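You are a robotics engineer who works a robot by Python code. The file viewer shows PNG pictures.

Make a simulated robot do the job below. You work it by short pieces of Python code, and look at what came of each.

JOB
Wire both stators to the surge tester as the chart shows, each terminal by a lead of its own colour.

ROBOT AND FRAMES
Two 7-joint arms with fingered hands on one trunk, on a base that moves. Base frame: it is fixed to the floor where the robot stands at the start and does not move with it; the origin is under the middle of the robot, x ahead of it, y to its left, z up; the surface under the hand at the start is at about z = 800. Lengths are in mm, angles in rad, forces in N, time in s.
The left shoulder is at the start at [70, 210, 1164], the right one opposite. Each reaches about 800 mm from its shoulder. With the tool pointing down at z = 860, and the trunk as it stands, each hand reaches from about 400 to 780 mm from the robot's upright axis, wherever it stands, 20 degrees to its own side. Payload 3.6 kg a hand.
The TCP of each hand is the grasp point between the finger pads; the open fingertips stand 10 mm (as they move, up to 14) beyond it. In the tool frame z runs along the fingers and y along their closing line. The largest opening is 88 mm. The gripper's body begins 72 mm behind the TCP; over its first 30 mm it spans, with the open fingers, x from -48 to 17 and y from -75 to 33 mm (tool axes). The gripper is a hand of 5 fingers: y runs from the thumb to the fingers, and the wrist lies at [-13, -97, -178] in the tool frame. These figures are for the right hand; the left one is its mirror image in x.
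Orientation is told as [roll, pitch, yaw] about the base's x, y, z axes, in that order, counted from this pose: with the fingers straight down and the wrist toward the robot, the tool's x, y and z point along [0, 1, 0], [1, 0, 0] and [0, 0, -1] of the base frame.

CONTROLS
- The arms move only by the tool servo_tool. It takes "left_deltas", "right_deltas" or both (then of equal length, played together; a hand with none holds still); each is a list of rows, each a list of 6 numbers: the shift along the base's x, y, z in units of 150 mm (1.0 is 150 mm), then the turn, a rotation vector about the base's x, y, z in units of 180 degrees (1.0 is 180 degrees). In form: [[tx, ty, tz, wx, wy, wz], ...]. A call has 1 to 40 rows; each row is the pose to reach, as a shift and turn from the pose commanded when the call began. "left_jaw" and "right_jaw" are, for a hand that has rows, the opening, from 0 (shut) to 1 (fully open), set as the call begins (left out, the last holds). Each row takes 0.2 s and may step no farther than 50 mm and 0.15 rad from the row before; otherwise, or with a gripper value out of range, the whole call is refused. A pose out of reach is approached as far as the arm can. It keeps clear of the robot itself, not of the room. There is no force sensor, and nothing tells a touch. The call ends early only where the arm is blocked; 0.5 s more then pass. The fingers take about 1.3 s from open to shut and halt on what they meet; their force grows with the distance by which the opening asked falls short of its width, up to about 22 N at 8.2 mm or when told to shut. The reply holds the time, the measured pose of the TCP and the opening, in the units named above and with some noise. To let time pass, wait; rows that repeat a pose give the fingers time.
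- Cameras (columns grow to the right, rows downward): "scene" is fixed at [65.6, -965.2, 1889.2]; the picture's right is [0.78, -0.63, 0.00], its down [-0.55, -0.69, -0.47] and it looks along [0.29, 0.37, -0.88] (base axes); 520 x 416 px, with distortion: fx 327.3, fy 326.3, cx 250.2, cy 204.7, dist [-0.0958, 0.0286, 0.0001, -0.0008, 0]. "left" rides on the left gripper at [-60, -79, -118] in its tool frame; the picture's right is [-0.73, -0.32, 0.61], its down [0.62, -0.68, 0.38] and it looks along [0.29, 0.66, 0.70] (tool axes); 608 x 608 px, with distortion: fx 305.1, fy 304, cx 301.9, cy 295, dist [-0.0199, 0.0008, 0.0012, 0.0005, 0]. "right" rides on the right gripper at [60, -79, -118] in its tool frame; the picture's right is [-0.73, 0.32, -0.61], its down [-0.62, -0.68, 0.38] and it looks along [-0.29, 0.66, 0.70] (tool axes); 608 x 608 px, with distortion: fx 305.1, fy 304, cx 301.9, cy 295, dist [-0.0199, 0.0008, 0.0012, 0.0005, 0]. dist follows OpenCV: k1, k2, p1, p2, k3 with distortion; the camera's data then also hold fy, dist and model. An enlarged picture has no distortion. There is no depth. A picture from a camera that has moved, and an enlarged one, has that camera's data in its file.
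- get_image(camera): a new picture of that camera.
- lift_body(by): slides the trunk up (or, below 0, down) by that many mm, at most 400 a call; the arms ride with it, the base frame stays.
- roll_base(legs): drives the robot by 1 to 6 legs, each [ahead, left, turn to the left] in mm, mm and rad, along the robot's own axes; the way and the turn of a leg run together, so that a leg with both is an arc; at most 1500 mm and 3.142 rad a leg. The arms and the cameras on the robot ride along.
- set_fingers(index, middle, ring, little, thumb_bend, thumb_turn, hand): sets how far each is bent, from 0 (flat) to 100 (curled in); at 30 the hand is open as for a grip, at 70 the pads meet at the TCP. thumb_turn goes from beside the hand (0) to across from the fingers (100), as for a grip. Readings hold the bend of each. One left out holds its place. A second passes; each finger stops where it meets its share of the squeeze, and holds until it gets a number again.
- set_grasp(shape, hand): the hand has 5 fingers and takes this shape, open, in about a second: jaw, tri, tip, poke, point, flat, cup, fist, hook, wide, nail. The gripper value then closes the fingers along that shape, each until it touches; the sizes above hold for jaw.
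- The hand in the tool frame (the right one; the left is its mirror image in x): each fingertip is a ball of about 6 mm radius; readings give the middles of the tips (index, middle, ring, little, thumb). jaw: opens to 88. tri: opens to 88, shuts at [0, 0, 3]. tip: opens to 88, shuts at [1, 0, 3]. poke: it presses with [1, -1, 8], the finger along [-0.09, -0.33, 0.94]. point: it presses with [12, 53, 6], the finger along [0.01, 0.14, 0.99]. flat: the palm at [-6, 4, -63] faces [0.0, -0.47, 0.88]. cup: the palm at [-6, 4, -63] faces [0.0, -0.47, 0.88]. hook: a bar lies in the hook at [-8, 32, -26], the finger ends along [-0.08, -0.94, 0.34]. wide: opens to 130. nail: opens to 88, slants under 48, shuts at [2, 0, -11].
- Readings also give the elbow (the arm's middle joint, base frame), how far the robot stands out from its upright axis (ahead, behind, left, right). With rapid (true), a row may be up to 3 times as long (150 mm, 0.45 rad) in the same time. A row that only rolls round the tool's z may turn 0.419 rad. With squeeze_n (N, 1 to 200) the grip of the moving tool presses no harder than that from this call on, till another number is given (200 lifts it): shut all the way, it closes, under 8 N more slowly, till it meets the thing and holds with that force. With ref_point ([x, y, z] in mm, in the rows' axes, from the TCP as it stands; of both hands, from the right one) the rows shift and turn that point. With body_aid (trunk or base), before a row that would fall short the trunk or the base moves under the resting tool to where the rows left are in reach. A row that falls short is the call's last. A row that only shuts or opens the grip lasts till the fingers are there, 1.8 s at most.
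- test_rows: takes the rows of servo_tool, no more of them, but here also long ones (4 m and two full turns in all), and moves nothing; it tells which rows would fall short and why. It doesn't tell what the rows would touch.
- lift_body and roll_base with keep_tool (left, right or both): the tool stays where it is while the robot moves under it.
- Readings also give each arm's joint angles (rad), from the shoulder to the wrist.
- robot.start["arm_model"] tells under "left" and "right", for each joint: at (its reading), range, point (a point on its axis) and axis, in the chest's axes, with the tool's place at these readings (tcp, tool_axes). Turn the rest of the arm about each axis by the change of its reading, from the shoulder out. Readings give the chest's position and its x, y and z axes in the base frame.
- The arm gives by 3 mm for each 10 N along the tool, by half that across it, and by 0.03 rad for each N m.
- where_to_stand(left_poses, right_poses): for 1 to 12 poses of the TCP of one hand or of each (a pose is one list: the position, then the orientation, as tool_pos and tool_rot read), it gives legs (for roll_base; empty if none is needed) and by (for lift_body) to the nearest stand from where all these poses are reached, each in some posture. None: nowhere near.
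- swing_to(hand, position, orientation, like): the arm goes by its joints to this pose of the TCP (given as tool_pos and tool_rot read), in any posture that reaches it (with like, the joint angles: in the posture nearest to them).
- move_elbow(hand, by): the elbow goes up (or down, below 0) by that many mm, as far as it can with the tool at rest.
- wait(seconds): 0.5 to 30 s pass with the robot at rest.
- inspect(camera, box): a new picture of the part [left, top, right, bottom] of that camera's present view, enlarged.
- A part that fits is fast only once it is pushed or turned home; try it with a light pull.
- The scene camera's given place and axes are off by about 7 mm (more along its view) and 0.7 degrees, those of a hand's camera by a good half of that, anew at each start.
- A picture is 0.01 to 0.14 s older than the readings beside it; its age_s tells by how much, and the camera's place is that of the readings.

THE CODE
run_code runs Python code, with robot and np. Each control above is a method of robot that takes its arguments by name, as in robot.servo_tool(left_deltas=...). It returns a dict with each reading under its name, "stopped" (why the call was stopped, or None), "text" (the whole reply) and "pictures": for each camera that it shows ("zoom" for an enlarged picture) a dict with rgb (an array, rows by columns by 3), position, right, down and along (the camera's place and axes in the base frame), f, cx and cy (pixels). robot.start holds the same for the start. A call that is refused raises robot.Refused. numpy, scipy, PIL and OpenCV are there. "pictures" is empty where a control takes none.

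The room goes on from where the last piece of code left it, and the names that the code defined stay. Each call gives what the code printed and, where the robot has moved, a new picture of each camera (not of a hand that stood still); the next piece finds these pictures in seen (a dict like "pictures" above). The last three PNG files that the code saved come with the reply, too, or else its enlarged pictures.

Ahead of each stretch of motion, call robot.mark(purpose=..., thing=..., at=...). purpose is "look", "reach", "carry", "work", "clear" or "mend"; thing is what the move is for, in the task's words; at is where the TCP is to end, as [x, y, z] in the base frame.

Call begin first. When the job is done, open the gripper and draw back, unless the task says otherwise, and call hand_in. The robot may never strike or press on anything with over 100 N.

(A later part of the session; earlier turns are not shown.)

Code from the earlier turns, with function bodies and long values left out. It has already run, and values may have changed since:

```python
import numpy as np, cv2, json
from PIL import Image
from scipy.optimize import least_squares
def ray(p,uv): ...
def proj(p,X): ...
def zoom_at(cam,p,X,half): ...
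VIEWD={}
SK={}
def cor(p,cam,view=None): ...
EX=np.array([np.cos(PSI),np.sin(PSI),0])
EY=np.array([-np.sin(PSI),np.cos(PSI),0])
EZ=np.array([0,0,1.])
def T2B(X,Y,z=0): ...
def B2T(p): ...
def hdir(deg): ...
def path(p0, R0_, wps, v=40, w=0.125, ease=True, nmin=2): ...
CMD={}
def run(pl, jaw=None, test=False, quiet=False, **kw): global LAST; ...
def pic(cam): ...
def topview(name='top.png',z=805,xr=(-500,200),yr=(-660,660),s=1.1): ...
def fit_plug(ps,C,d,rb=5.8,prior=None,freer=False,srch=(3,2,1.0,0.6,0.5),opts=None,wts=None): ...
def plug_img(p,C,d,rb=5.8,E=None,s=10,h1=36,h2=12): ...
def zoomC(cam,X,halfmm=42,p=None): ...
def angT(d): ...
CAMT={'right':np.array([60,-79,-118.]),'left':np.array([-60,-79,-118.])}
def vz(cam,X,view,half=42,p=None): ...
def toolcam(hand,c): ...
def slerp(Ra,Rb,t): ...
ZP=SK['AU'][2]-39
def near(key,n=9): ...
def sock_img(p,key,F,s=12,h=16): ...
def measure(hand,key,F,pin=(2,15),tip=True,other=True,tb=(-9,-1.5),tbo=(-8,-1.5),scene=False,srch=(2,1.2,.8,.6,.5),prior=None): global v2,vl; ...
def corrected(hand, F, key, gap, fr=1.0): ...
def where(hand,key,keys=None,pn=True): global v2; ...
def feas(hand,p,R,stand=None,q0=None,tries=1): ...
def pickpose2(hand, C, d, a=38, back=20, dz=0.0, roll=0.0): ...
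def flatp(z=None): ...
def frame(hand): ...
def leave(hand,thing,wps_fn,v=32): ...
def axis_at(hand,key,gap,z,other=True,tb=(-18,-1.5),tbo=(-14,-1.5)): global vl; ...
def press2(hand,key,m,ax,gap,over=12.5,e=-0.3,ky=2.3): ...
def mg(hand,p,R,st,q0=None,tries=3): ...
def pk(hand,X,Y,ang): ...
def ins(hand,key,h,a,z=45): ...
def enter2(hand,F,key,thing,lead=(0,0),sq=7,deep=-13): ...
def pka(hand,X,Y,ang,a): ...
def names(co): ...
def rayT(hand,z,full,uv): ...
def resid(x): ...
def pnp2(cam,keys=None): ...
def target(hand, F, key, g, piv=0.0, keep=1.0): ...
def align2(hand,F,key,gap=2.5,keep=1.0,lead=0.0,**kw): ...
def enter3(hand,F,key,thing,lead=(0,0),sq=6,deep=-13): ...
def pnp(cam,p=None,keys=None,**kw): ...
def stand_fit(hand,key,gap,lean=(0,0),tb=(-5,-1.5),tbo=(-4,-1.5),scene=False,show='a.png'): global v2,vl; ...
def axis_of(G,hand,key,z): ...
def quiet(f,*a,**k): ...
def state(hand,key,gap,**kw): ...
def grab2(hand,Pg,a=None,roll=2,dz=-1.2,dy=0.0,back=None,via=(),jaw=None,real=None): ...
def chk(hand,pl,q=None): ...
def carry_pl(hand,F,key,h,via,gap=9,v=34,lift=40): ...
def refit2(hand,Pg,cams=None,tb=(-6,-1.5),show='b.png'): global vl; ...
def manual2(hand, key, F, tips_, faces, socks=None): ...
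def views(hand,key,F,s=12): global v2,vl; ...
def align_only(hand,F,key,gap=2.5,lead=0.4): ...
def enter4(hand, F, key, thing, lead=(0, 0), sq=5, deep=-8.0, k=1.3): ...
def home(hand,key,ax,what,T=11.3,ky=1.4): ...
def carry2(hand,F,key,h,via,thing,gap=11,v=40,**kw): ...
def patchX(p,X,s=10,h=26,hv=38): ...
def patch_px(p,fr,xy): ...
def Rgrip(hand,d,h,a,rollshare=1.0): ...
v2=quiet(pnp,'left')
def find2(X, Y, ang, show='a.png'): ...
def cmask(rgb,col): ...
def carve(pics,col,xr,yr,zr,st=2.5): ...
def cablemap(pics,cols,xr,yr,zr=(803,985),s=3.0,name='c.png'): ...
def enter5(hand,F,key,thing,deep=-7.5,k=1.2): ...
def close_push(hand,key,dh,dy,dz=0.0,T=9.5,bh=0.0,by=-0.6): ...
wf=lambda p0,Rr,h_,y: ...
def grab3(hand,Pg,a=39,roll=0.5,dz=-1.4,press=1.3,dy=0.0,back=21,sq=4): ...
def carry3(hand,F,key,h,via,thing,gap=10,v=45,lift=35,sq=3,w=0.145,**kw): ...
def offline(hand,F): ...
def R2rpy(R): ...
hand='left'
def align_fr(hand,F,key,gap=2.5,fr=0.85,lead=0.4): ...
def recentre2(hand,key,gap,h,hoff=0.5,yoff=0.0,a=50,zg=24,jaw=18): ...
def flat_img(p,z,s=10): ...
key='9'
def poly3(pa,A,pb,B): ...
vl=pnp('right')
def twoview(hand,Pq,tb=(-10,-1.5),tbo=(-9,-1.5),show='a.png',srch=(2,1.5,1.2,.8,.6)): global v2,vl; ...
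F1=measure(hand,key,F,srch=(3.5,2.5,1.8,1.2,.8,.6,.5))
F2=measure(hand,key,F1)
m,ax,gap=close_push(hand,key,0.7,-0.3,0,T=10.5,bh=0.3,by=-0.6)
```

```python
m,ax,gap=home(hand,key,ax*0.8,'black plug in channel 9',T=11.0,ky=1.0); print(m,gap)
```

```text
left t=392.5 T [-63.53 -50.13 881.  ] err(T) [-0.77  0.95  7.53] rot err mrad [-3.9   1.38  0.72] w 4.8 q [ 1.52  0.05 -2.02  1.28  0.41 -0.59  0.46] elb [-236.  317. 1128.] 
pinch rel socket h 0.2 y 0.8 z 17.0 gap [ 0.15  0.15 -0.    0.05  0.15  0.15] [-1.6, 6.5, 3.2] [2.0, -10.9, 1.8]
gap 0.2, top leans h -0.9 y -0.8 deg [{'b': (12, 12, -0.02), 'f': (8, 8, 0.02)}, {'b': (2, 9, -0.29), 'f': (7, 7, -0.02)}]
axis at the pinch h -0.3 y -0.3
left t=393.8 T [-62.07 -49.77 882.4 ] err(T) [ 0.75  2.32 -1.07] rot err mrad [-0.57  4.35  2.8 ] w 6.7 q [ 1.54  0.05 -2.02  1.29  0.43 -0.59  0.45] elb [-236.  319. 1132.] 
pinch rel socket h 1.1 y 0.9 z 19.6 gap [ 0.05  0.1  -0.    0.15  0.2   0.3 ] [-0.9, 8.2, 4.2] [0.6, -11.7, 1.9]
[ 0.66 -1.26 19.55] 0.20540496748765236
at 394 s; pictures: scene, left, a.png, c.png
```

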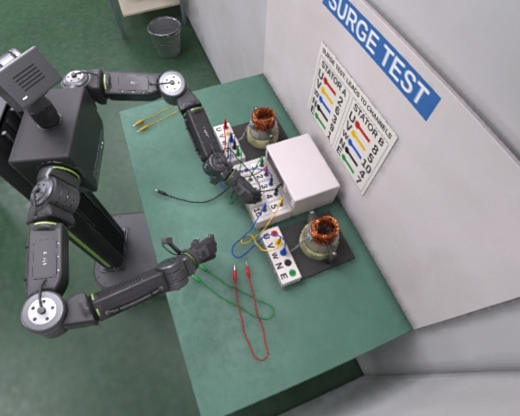

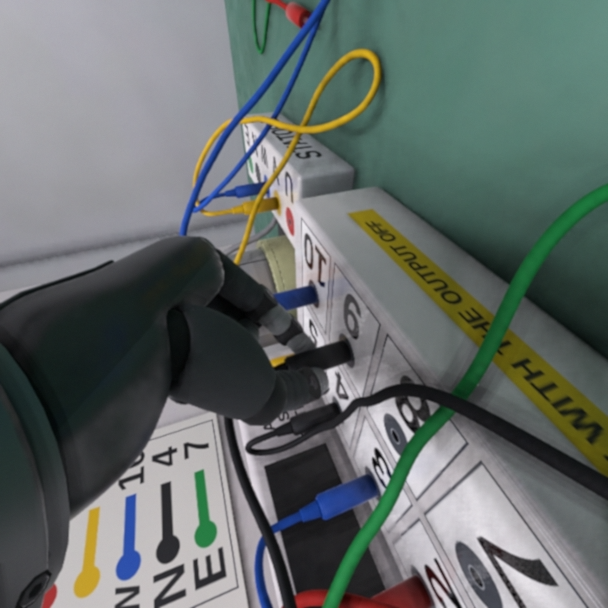

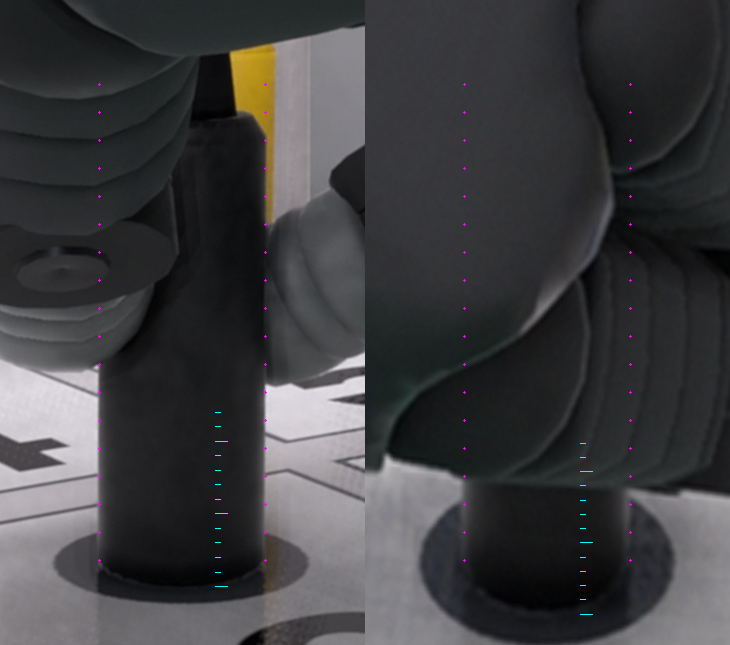

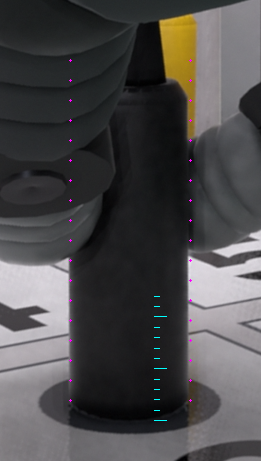

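```python
topview(z=ZP,xr=(-490,0),yr=(160,660),s=2.0)
a2=vz('right',T2B(-90,240,870),vl,130)['rgb']; Image.fromarray(a2).save('a.png')
```

```text
at 394 s; pictures: top.png, a.png
```

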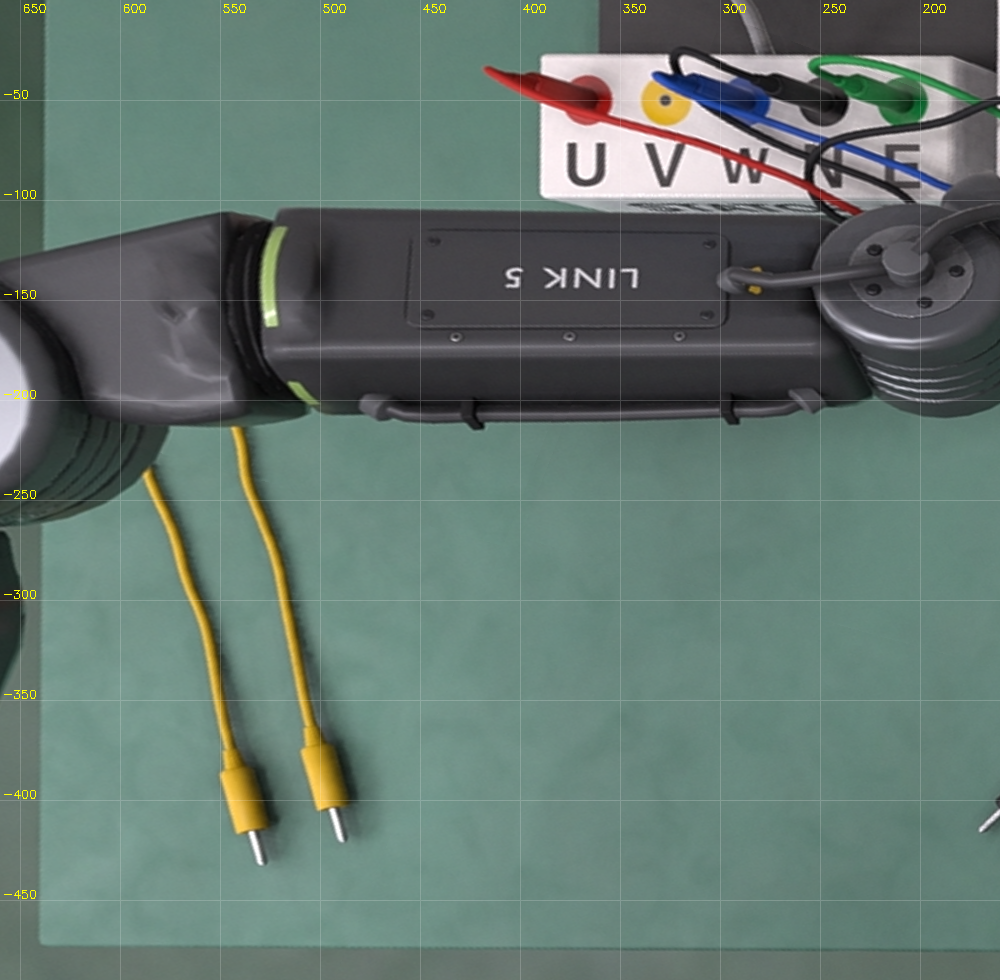

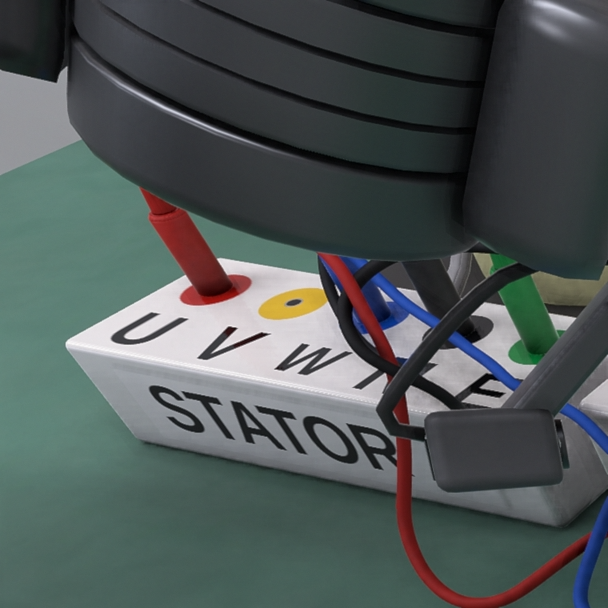

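```python
Pg=find2(-404,493,192)
pG,RG=pickpose2(hand,*Pg,a=39,back=20.5,roll=2)
p0,Rr=CMD[hand]; h_,y=frame(hand)
wps=[(p0-30*h_+5*EZ,Rr),(T2B(-170,-35,935),slerp(Rr,RG,0.08)),(T2B(-270,200,940),slerp(Rr,RG,0.55)),(T2B(-360,440,900),slerp(Rr,RG,0.95)),(pG+45*EZ,RG)]
pl=path(p0,Rr,wps,46,0.14); print(len(pl),chk(hand,pl+[(pG,RG)]))
for p,R in pl: print(B2T(p).round(),'cam',B2T(p+R@CAMT[hand]).round())
print(run({hand:pl+[(pG,RG)]},test=True))
```

```text
scene fit [-402.9   494.54  806.93] 199.5 [{'b': (49, 49, -0.06), 'p': (14, 26, -0.11), 'f': (6, 8, -0.16), 't': (3, 3, 0.12)}]
18 (array([0.52, 0.52, 0.45, 0.47, 0.5 , 0.43, 0.31, 0.21, 0.13, 0.08, 0.05, 0.04, 0.07, 0.14, 0.23, 0.33, 0.42, 0.41, 0.37]), array([ 0.86,  1.74, -1.78,  1.96,  2.49, -0.91, -1.27]))
[-85. -51. 887.] cam [-208.   36.  917.]
[-125.  -48.  905.] cam [-248.   38.  940.]
[-161.  -42.  930.] cam [-283.   43.  972.]
[-182.  -16.  936.] cam [-300.   66.  991.]
[-199.   20.  938.] cam [-312.  100. 1006.]
[-217.   61.  939.] cam [-323.  139. 1019.]
[-233.  103.  939.] cam [-331.  179. 1031.]
[-249.  144.  940.] cam [-338.  219. 1040.]
[-265.  186.  940.] cam [-344.  260. 1049.]
[-281.  227.  939.] cam [-349.  301. 1056.]
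[-297.  269.  936.] cam [-354.  343. 1059.]
[-312.  310.  931.] cam [-359.  385. 1058.]
[-328.  351.  923.] cam [-363.  426. 1053.]
[-343.  392.  914.] cam [-366.  468. 1046.]
[-357.  432.  902.] cam [-368.  510. 1035.]
[-371.  470.  883.] cam [-374.  548. 1015.]
[-378.  492.  863.] cam [-379.  571.  995.]
[-382.  502.  854.] cam [-381.  581.  986.]
19 rows: every row is in reach
True
at 394 s; pictures: scene, a.png
```

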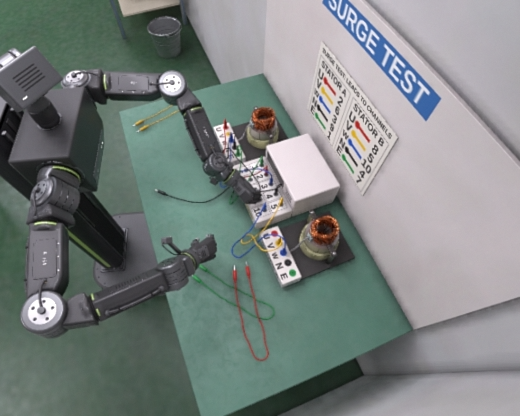

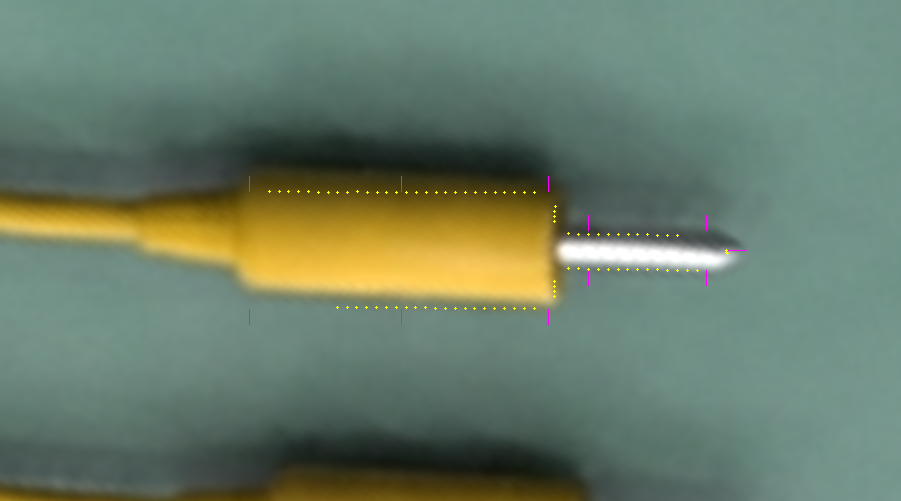

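```python
Pg=(T2B(-403.7,493.8,ZP),hdir(194))
pG,RG=pickpose2(hand,*Pg,a=39,back=20.5,roll=2)
fn=lambda p0,Rr,h_,y:[(T2B(-165,-35,935),slerp(Rr,RG,0.06)),(T2B(-235,200,945),slerp(Rr,RG,0.5)),(T2B(-345,440,905),slerp(Rr,RG,0.93)),(pG+45*EZ,RG)]
pl=path(p0,Rr,[(p0-30*h_+5*EZ,Rr)]+fn(p0,Rr,h_,y),46,0.14); print(chk(hand,pl)[0])
quiet(leave,hand,'black plug in channel 9',fn,v=46)
robot.mark(purpose='reach',thing='plug of the yellow lead for stator A',at=pG.round().tolist())
Pg2=refit2(hand,Pg,cams=['scene'])
```

```text
[0.52 0.52 0.44 0.48 0.53 0.46 0.35 0.27 0.22 0.18 0.15 0.15 0.17 0.22 0.29 0.37 0.4  0.39]
19 rows: every row is in reach
left t=399.6 T [-381.08  502.16  853.3 ] err(T) [ 0.83  3.3  -0.45] rot err mrad [ 3.52  6.09 -0.34] w 18.8 q [ 1.51  1.87 -2.13  2.04  2.25 -1.19 -1.02] elb [-510.  719. 1149.] 
left533 [] mean off None
fit [-402.64  492.9   807.49] 195.2 pitch -1.3 [{'b': (1, 9, 0.3), 'p': (7, 28, 0.56), 'f': (4, 8, -0.25)}, {'b': (56, 56, -0.02), 'p': (15, 19, -0.03), 'f': (8, 8, 0.02)}]
at 400 s; pictures: scene, left, b.png
```

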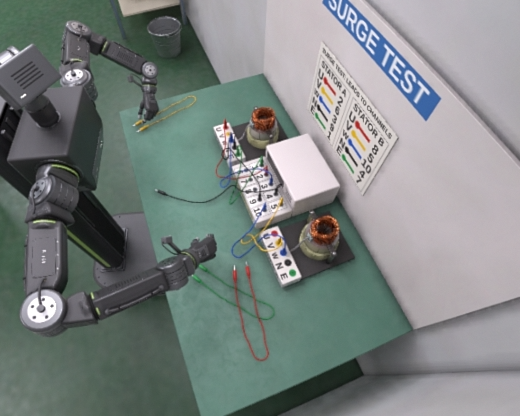

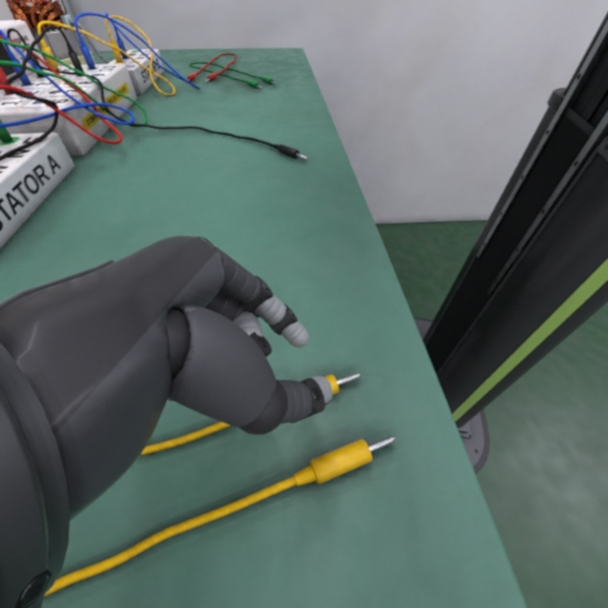

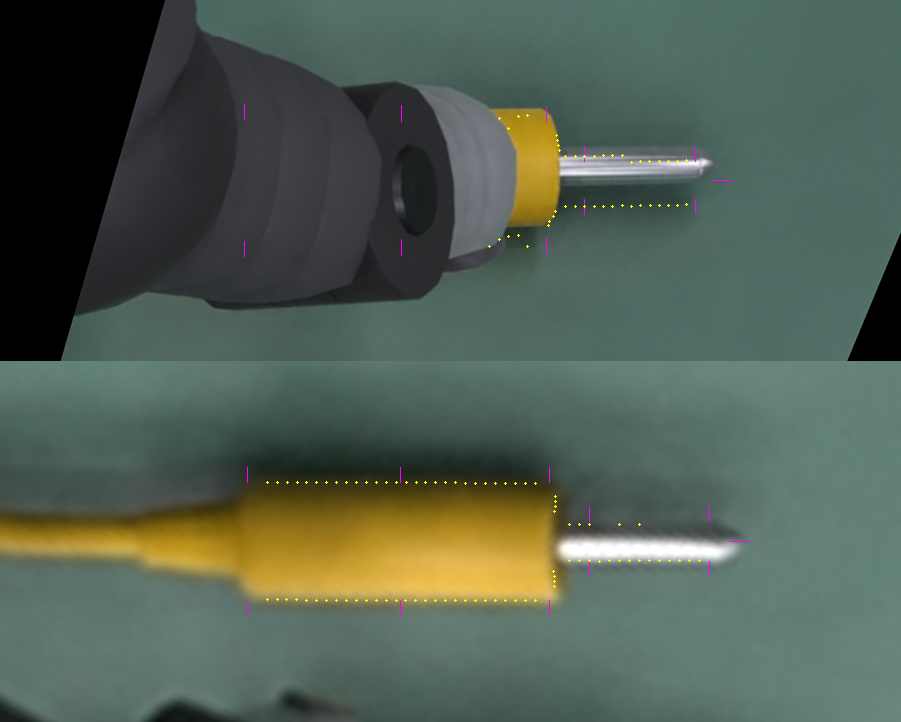

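```python
pv=vz(hand,Pg2[0]-4*Pg2[1],v2,40); n_=np.cross(EZ,hdir(195)); C0=Pg2[0].copy(); C0[2]=ZP
Fh=fit_plug([pv],C0+2.2*n_,hdir(194.5),rb=5.92,opts=[dict(tb=(-4,-1.5),tip=True)],prior=lambda c,dd:np.array([dd[2]/0.005,(c[2]-ZP)/0.2,(angT(dd)-195)/1.5]),srch=(1.2,.8,.6))
print(B2T(Fh['C']),angT(Fh['d']),Fh['info']); Image.fromarray(plug_img(pv,Fh['C'],Fh['d'],5.9,Fh['E'][0],h1=45,h2=18)).save('a.png')
for hh in (-4,4,12):
    pH,RH=ins(hand,'AV',hh,39); print(hh,feas(hand,pH,RH)[:3],B2T(pH+RH@CAMT[hand]).round())
vl=pnp('right')
cablemap([zoomC('scene',T2B(-90,270,880),150),vz('right',T2B(-90,270,880),vl,150)],['red','blue','green'],(-200,20),(140,380),name='c.png')
Image.fromarray(np.hstack([vz('right',T2B(-90,270,880),vl,90)['rgb'],cv2.resize(zoomC('scene',T2B(-90,270,880),90)['rgb'],(758,608))])).save('b.png')
```

```text
[-402.38  491.22  806.94] 195.9696231919655 [{'b': (6, 6, 0.06), 'p': (25, 28, 0.02), 'f': (8, 8, 0.0), 't': (0, 3, -0.52)}]
-4 (array([ 1.16,  1.19, -1.58,  2.  ,  0.47, -0.36, -0.21]), np.float64(1.7008778319104375e-13), np.float64(0.5141578178148654)) [-183.  383.  919.]
4 (array([ 1.16,  1.16, -1.59,  2.05,  0.25, -0.53,  0.07]), np.float64(1.6521154044315819e-13), np.float64(0.4663522374921394)) [-194.  365.  919.]
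12 (array([ 1.17,  1.12, -1.62,  2.08,  0.15, -0.72,  0.24]), np.float64(6.831795309651292e-14), np.float64(0.4346630294914027)) [-203.  345.  919.]
right534 ['AU', 'AV', 'AN', 'AE', '2', '6', '7', '8', '3', '4', '9', '5', '10'] mean off [0.6  0.18 0.  ]
  pnp shift T [ 0.18  1.09 -0.31] rot [-0.72  0.49 -1.45] res 0.08
right535 ['AU', 'AV', 'AN', 'AE', '2', '6', '7', '8', '3', '4', '9', '5', '10'] mean off [ 0. -0.  0.]
  pnp shift T [ 0.01 -0.01  0.02] rot [-0.    0.04  0.02] res 0.08
at 400 s; pictures: a.png, c.png, b.png
```

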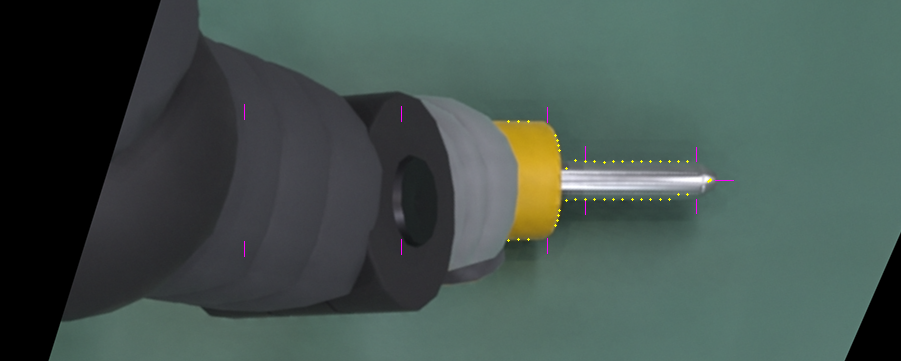

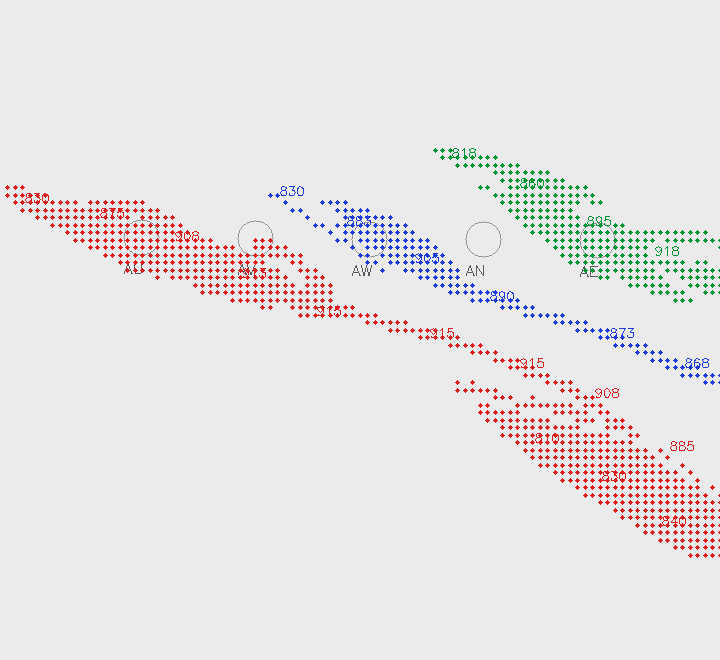

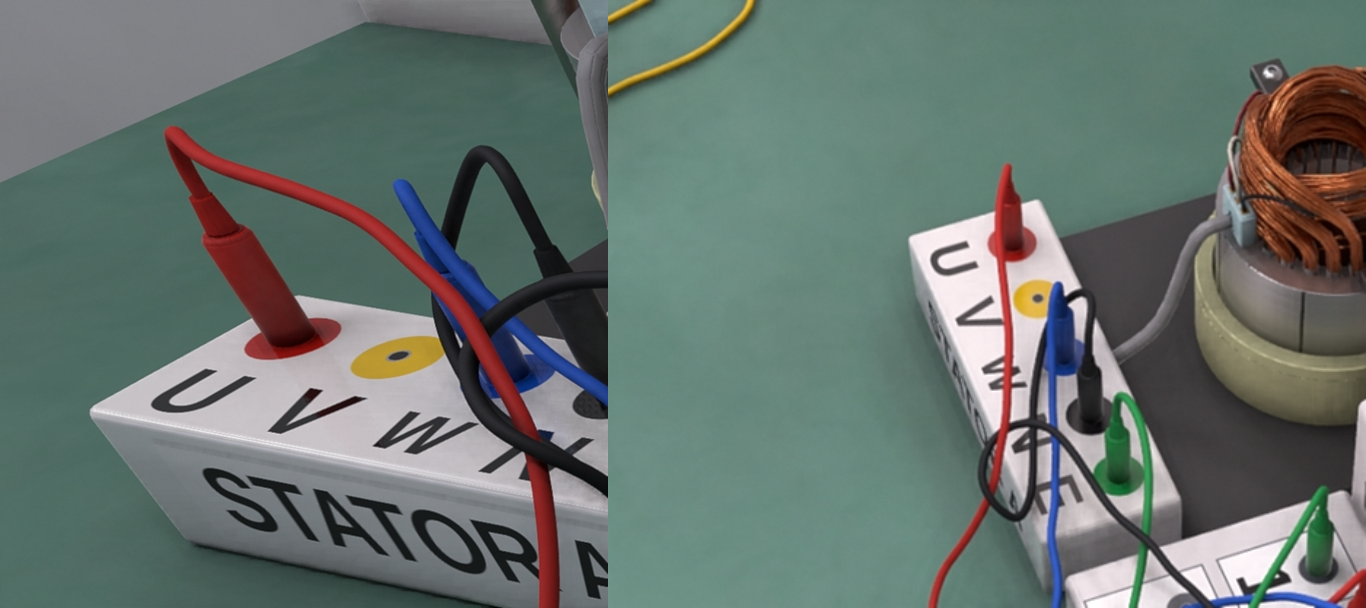

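```python
Pg2=(Fh['C'],Fh['d'])
F=grab3(hand,Pg2,a=39,roll=2,dz=-1.8,press=0.6,dy=0,back=22)
```

```text
left t=401.1 T [-378.97  497.58  809.4 ] err(T) [0.36 0.14 2.43] rot err mrad [-7.8   3.81  8.15] w 20.1 q [ 1.43  1.75 -2.24  1.94  2.35 -1.02 -1.18] elb [-474.  715. 1146.] 
  open tips [-0.9, 13.2, 2.6] [-1.1, -17.7, 2.3]
left t=402.2 T [-376.46  495.98  809.1 ] err(T) [ 2.87 -1.46  2.73] rot err mrad [-10.8    3.88  10.15] w 7.8 q [ 1.43  1.75 -2.24  1.94  2.36 -1.02 -1.18] elb [-474.  712. 1147.] 
  shut tips [-0.6, 12.2, 3.9] [-1.0, -8.0, 2.6]
left536 [] mean off None
in hand C [-16.3    1.62  15.9 ] d [-0.772, -0.005, 0.636] a 39.5 skew -0.3 tip [-30.19   1.52  27.35] [{'b': (20, 20, -0.0), 'p': (24, 28, -0.0), 'f': (8, 8, 0.01), 't': (0, 3, -0.7)}]
  grip 20.5 behind the face, off the line -0.2 axis z 807.4
at 402 s; pictures: scene, left, a.png
```

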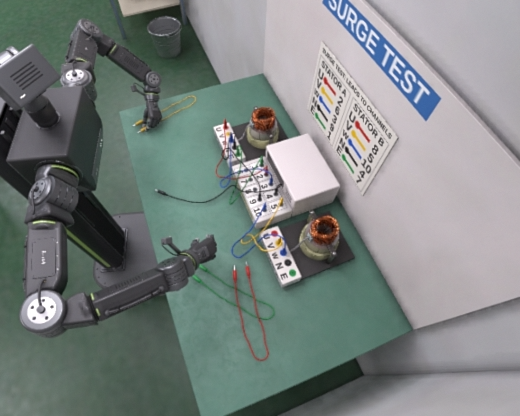

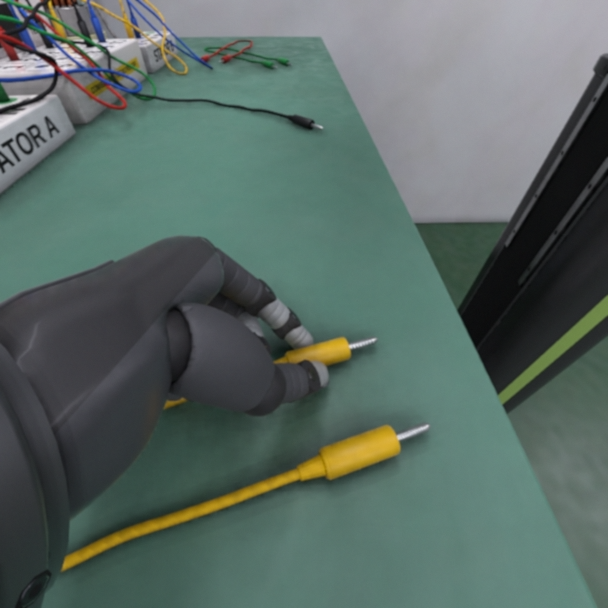

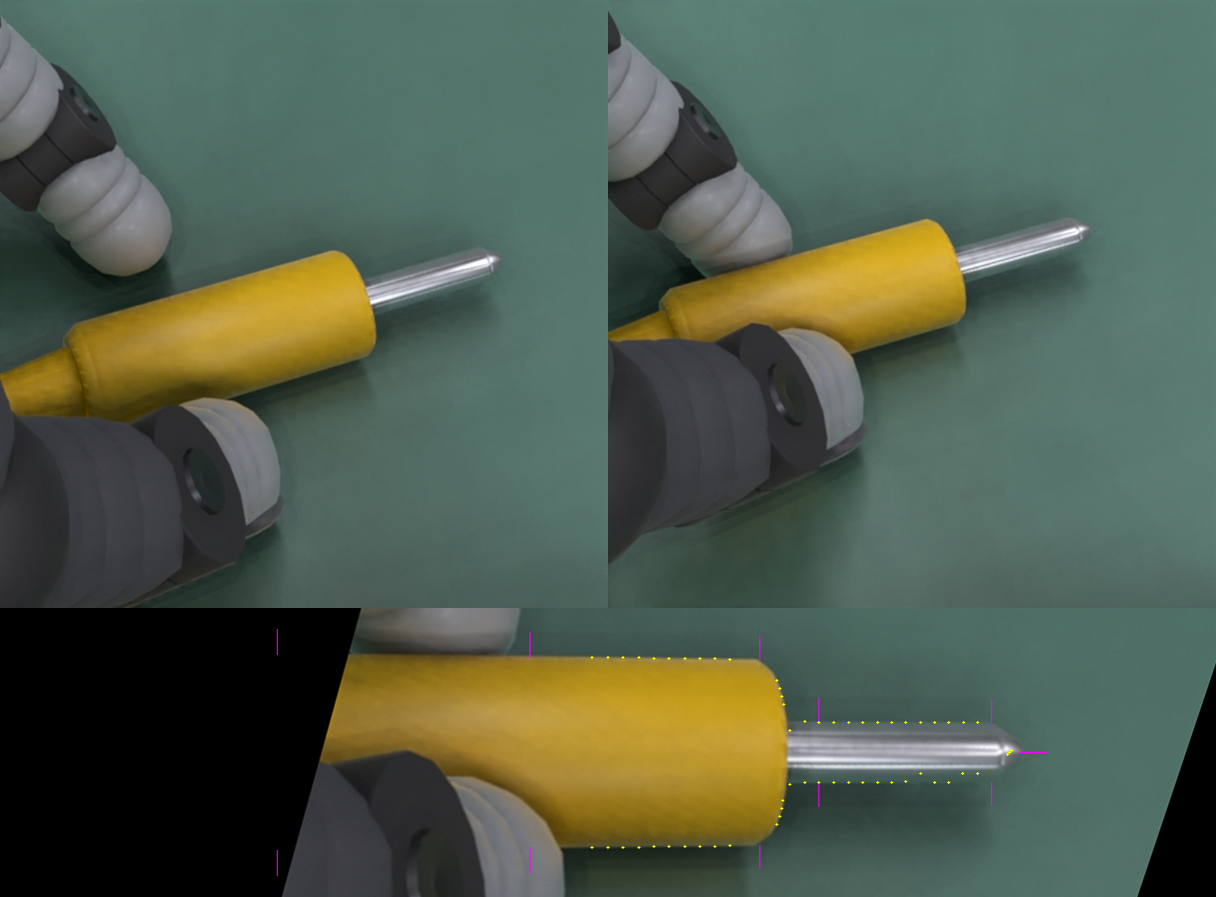

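```python
key='AV'; via=[(T2B(-240,425,925),0.55),((-35,12,76),0.97),((5,0,62),1.0),((6,0,24),1.0)]
pl=carry_pl(hand,F,key,-4,via,gap=11,v=46,lift=35); print(len(pl),chk(hand,pl))
for p,R in pl: print(B2T(p).round(),'tip',B2T(p+R@(F['Ct']+18*F['dt'])).round(),'cam',B2T(p+R@CAMT[hand]).round())
print(B2T(SK['AV']))
```

```text
17 (array([0.42, 0.42, 0.39, 0.31, 0.26, 0.23, 0.21, 0.19, 0.17, 0.16, 0.16, 0.19, 0.24, 0.35, 0.46, 0.5 , 0.5 ]), array([ 0.83,  1.18, -1.17,  2.01,  0.7 , -0.44, -0.53]))
[-379.  497.  812.] tip [-418.  485.  810.] cam [-373.  577.  945.]
[-379.  497.  835.] tip [-418.  485.  832.] cam [-373.  577.  967.]
[-375.  496.  859.] tip [-414.  484.  853.] cam [-382.  573.  992.]
[-361.  489.  876.] tip [-399.  478.  864.] cam [-384.  566. 1008.]
[-339.  479.  889.] tip [-375.  469.  872.] cam [-378.  555. 1017.]
[-313.  466.  900.] tip [-346.  457.  878.] cam [-366.  541. 1023.]
[-284.  451.  909.] tip [-315.  443.  883.] cam [-351.  527. 1025.]
[-256.  435.  918.] tip [-283.  429.  889.] cam [-336.  512. 1026.]
[-231.  418.  929.] tip [-254.  413.  896.] cam [-322.  496. 1026.]
[-205.  396.  942.] tip [-223.  392.  906.] cam [-306.  475. 1027.]
[-177.  370.  955.] tip [-190.  366.  917.] cam [-287.  451. 1026.]
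[-147.  343.  966.] tip [-155.  340.  926.] cam [-264.  426. 1023.]
[-115.  320.  972.] tip [-118.  317.  932.] cam [-236.  405. 1015.]
[-78. 302. 971.] tip [-78. 300. 930.] cam [-201.  390. 1003.]
[-56. 297. 941.] tip [-54. 295. 901.] cam [-179.  385.  970.]
[-57. 297. 910.] tip [-55. 295. 870.] cam [-180.  385.  939.]
[-61. 297. 898.] tip [-59. 295. 857.] cam [-185.  385.  926.]
[-59.5  294.87 845.93]
at 402 s; pictures: none, as the robot has not moved
```

```python
via=[(T2B(-240,425,930),0.58),((-28,10,82),0.98),((8,0,70),1.0),((8,0,24),1.0)]
F1=carry3(hand,F,key,-4,via,'yellow plug to stator A terminal V',sq=4,gap=11,v=47)
```

```text
[0.43 0.4  0.31 0.25 0.21 0.18 0.17 0.15 0.14 0.15 0.19 0.26 0.38 0.47 0.5  0.5 ]
16 rows: every row is in reach
left t=406.1 T [-62.01 296.36 895.4 ] err(T) [-0.73 -0.37 -2.21] rot err mrad [-7.03  8.57 -5.47] w 4.3 q [ 1.22  1.21 -1.64  2.    0.52 -0.33 -0.22] elb [-330.  642. 1115.] 
  tips [-1.5, 9.8, 3.0] [1.3, -9.2, 3.5]
left537 ['AV', 'AU', 'AW', 'AN', 'AE'] mean off [ 1.36 -0.38  0.  ]
  pnp shift T [-0.9  -0.4  -0.23] rot [-0.61  0.87 -0.14] res 0.05
left538 ['AV', 'AU', 'AW', 'AN', 'AE', '6'] mean off [-0.   -0.05  0.  ]
  pnp shift T [-0.11 -0.02  0.07] rot [0.23 0.09 0.53] res 0.05
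right539 ['AV', 'AU', 'AN', 'AE', '6', '10'] mean off [-3.43 -0.73  0.  ]
  pnp shift T [ 0.38 -0.46  0.58] rot [ 0.23 -2.58 -0.2 ] res 0.06
in hand [-14.8    0.93  16.89] a 34.8 skew -2.2 [{'b': (16, 16, -0.08), 'p': (21, 28, 0.0), 'f': (8, 8, 0.03), 't': (0, 3, 0.32)}, {'b': (14, 14, -0.08), 'p': (23, 26, 0.04), 'f': (4, 8, -0.34), 't': (0, 3, 0.32)}]
TIP-SOCKET X -0.18 Y 1.20 z 9.31 | lean X -4.8 Y 2.0 deg | face gap 27.24
  grip 19.8 behind the face, off the line 3.1
at 406 s; pictures: scene, left, a.png
```

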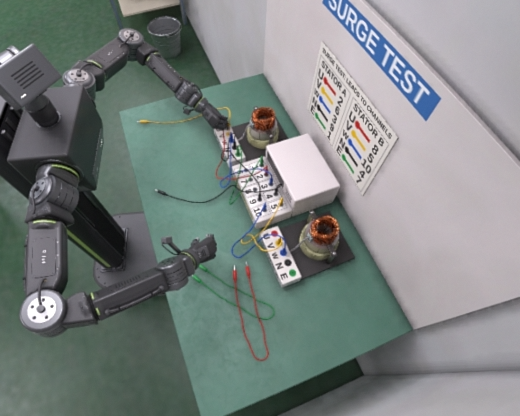

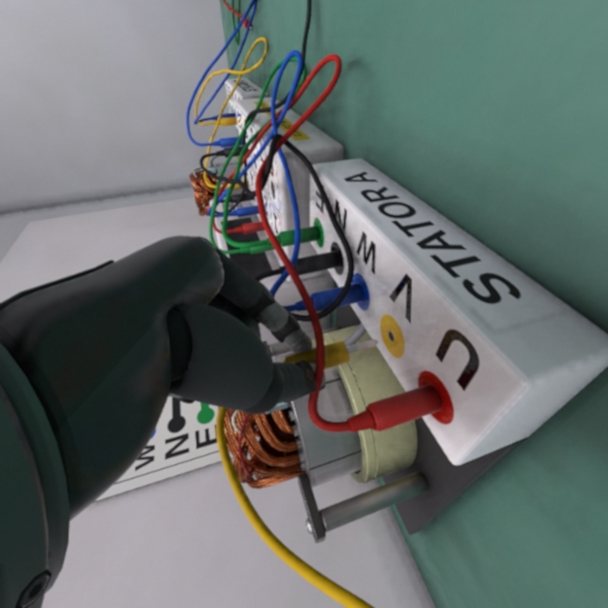

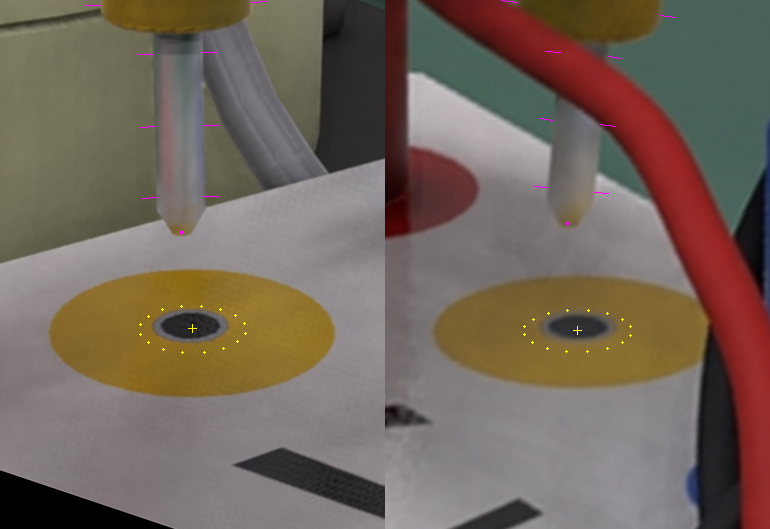

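```python
Fb=dict(F1); Fb['Ct']=F1['Ct']+0.35*(F1['Rt'].T@EX)
quiet(enter5,hand,Fb,key,'yellow plug into stator A terminal V',k=1.2)
m,ax,gap=quiet(state,hand,key,12)
```

```text
left t=407.3 T [-64.66 297.4  879.9 ] err(T) [-0.28  0.74 -0.55] rot err mrad [-1.49  2.41 -6.81] w 5.4 q [ 0.95  1.21 -1.43  2.    0.17 -0.3  -0.03] elb [-341.  642. 1083.] 
pinch rel socket h -2.3 y -2.6 z 33.6 gap [ 6.5   6.75 -0.05  6.7   6.55  6.3 ] [0.0, 11.0, 3.0] [1.8, -7.6, 2.8]
gap 12.9, top leans h 2.9 y -1.7 deg [{'b': (12, 19, -0.13), 'p': (2, 16, 0.3), 'f': (3, 4, 0.21)}, {'b': (21, 23, -0.06), 'p': (10, 14, -0.04), 'f': (7, 8, -0.03)}]
axis at the pinch h 1.8 y -1.2
at 407 s; pictures: scene, left, a.png
```

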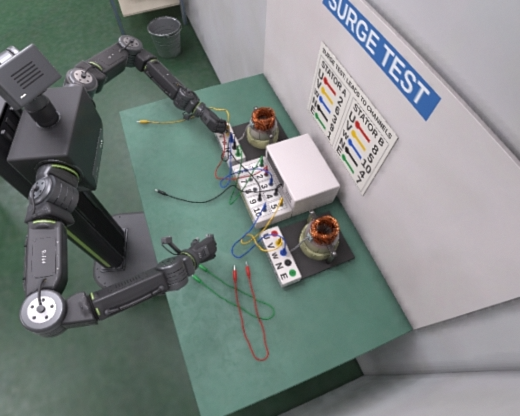

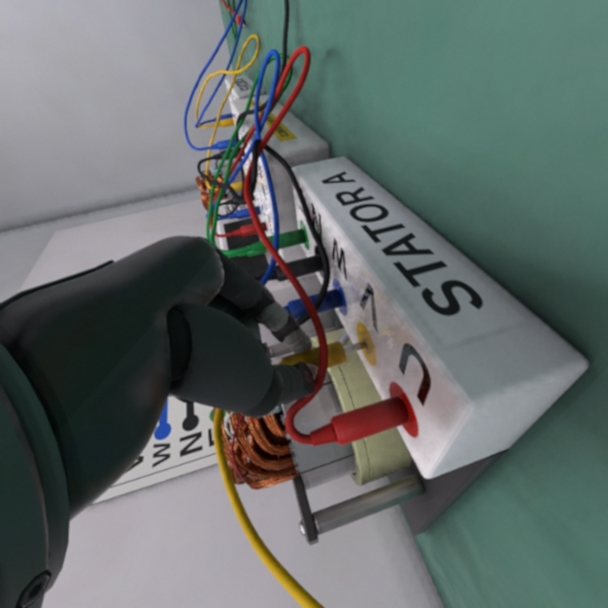

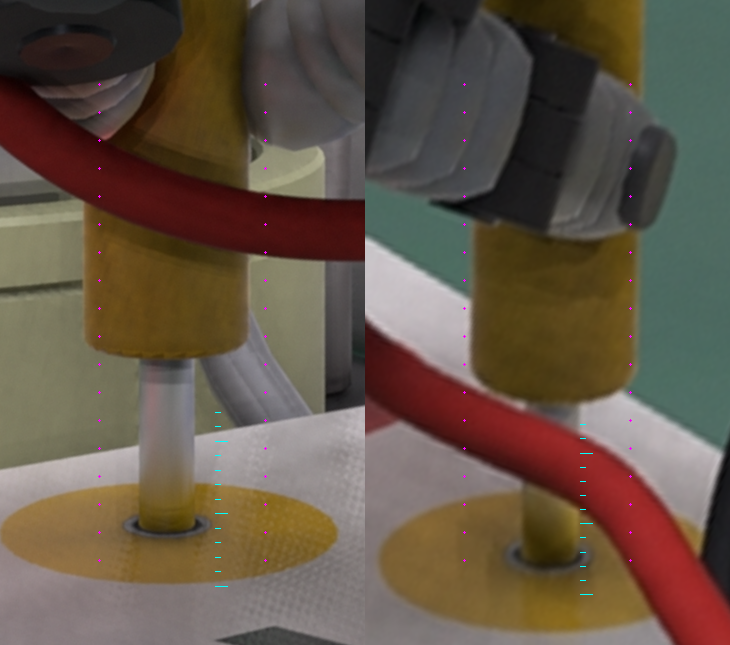

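```python
v2=pnp(hand,keys=near(key,12)); print(VIEWD[v2])
```

```text
left544 [] mean off None
[0. 0. 0. 0. 0. 0.]
at 407 s; pictures: 5223_zoom.png, 5224_zoom.png
```

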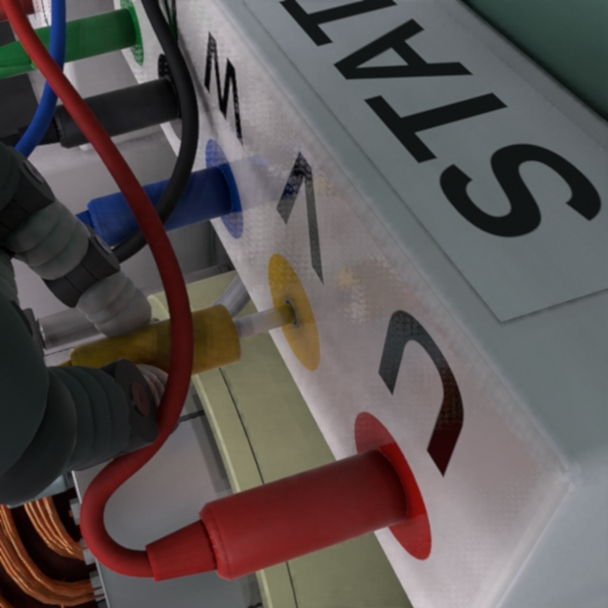

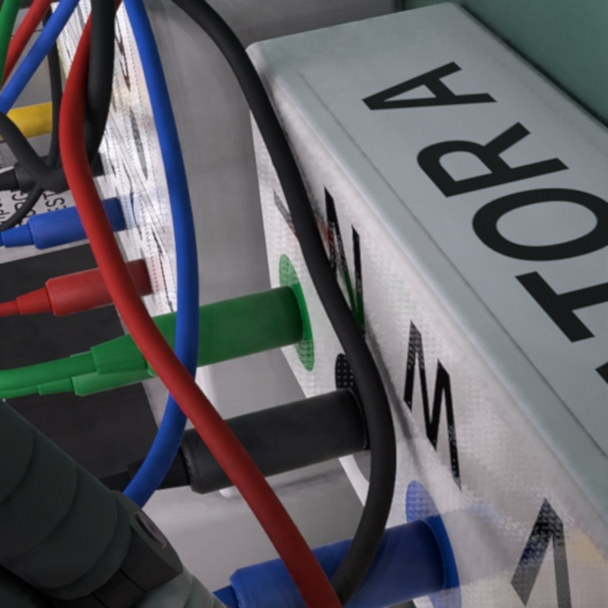

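```python
def pnp_pts(cam,p,obs,sig=(1.5,0.005)):
    # p: an uncorrected picture; obs: (3D point, pixel)
    view='man%d'%len(VIEWD); VIEWD[view]=np.zeros(6)
    def f(x):
        VIEWD[view]=x; c=cor(p,cam,view); out=[]
        for X,uv in obs:
            v=ray(c,np.array(uv,float)); out.append(np.cross(X-c['position'],v)/0.1)
        return np.r_[np.concatenate(out),x[:3]/sig[0],x[3:]/sig[1]]
    s=least_squares(f,np.zeros(6),x_scale=[1,1,1,.003,.003,.003]); f(s.x); print('manual',s.x,np.abs(s.fun[:-6]).max()*0.1); return view
pz=zoom_at(hand,cor(pic(hand),hand),SK[key]+10*EY,90)
Image.fromarray(cv2.resize(pz['rgb'],None,fx=1.5,fy=1.5,interpolation=cv2.INTER_CUBIC)).save('b.png'); print(proj(cor(pz,hand),np.array([SK['AV'],SK['AU'],SK['AW']]))*1.5)
```

```text
[[408.53 381.71]
 [598.2  707.61]
 [273.67 149.99]]
at 407 s; pictures: b.png
```

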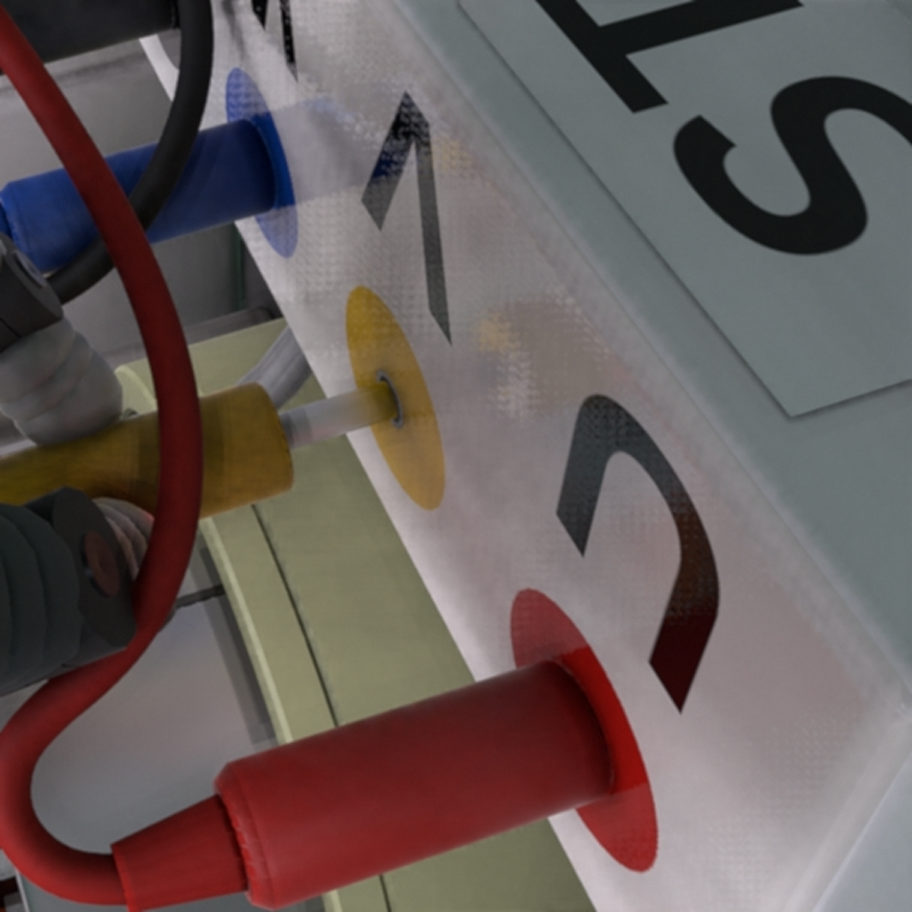

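```python
v2=pnp_pts(hand,pz,[(SK['AV'],np.array([394.5,397])/1.5),(SK['AU'],np.array([583,728])/1.5),(SK['AW'],np.array([261.5,162])/1.5)])
m=where(hand,key,pn=False)
ps=[vz(hand,SK[key]+17*EZ,v2,30),vz('right',SK[key]+17*EZ,vl,30)]
def pri(c,d):
    x=c+d*((SK[key][2]-0.4*(18-12.5)-c[2])/d[2])-SK[key]; return np.r_[x[:2]/0.15,(c[2]-SK[key][2]-12.5)/1.5]
G=fit_plug(ps,SK[key]+12.5*EZ,-EZ,rb=5.9,opts=[dict(tb=(-6,-1.5),pin=(2,10),tip=False),dict(tb=(-9,-1.5),pin=(2,10),tip=False)],prior=pri,srch=(1.5,1.2,1,.7,.6))
h_,y=frame(hand); print('gap %.1f, top leans h %.1f y %.1f deg'%(G['C'][2]-SK[key][2],-np.degrees(G['d']@h_),-np.degrees(G['d']@y)),G['info']); ax=axis_of(G,hand,key,m[2])
Image.fromarray(np.hstack([sock_img(q,key,G) for q in ps])).save('a.png')
```

```text
manual [ 1.32 -1.23  0.83  0.    0.   -0.  ] 0.02656905962127354
pinch rel socket h -2.5 y -1.5 z 31.6 gap [6.9  7.15 7.35 4.9  4.7  4.5 ] [0.0, 11.0, 3.0] [1.8, -7.6, 2.8]
gap 13.5, top leans h 1.4 y 0.4 deg [{'b': (10, 10, -0.14), 'p': (18, 18, 0.03), 'f': (8, 8, -0.0)}, {'b': (15, 16, -0.09), 'p': (10, 16, 0.06), 'f': (8, 8, 0.05)}]
axis at the pinch h 0.8 y 0.2
at 407 s; pictures: a.png
```

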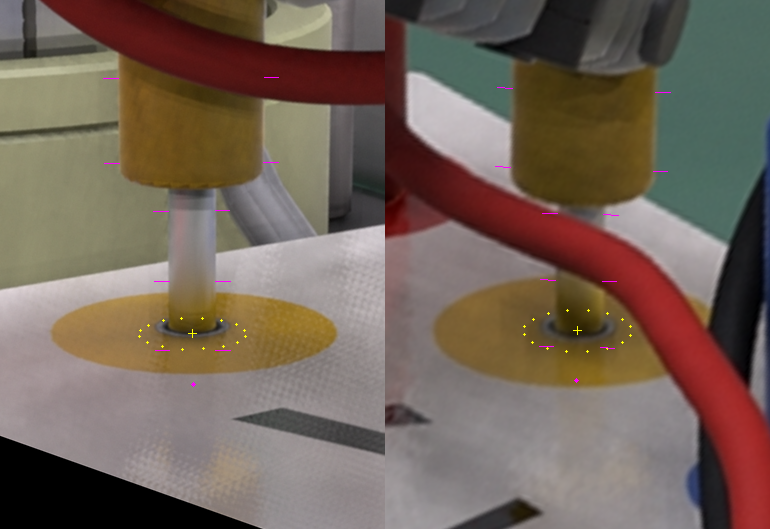

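```python
p0,Rr=CMD[hand]; c=cor(pic(hand),hand,v2); pt,Rt=toolcam(hand,c)
quiet(run,{hand:[(p0-2.4*EZ,Rr)]})
recentre2(hand,key,12.2,-4,hoff=0.8,yoff=-0.3,a=50,zg=25,jaw=17)
m,ax,gap=quiet(state,hand,key,12.2)
```

```text
left t=408.0 T [-63.89 297.96 877.9 ] err(T) [ 0.48  1.3  -0.15] rot err mrad [-3.35  3.16 -4.81] w 4.8 q [ 0.94  1.2  -1.42  2.    0.15 -0.3  -0.02] elb [-338.  645. 1085.] 
left t=409.9 T [-59.31 294.81 886.1 ] err(T) [ 1.04 -0.37 -1.64] rot err mrad [-2.66  6.83 -3.92] w 19.1 q [ 1.52  1.15 -1.93  1.92  0.99 -0.31 -0.46] elb [-310.  624. 1141.] 
pinch rel socket h 0.5 y -0.5 z 36.7 gap [3.1  1.95 3.85 2.85 4.65 4.2 ] [-0.7, 14.8, 3.2] [-1.8, -15.2, 3.1]
gap 11.8, top leans h 1.0 y -2.7 deg [{'b': (18, 19, 0.02), 'p': (13, 14, 0.02), 'f': (8, 8, -0.0)}, {'b': (24, 27, -0.11), 'p': (5, 14, 0.04), 'f': (8, 8, -0.0)}]
axis at the pinch h 0.7 y -2.0
at 410 s; pictures: scene, left, a.png
```

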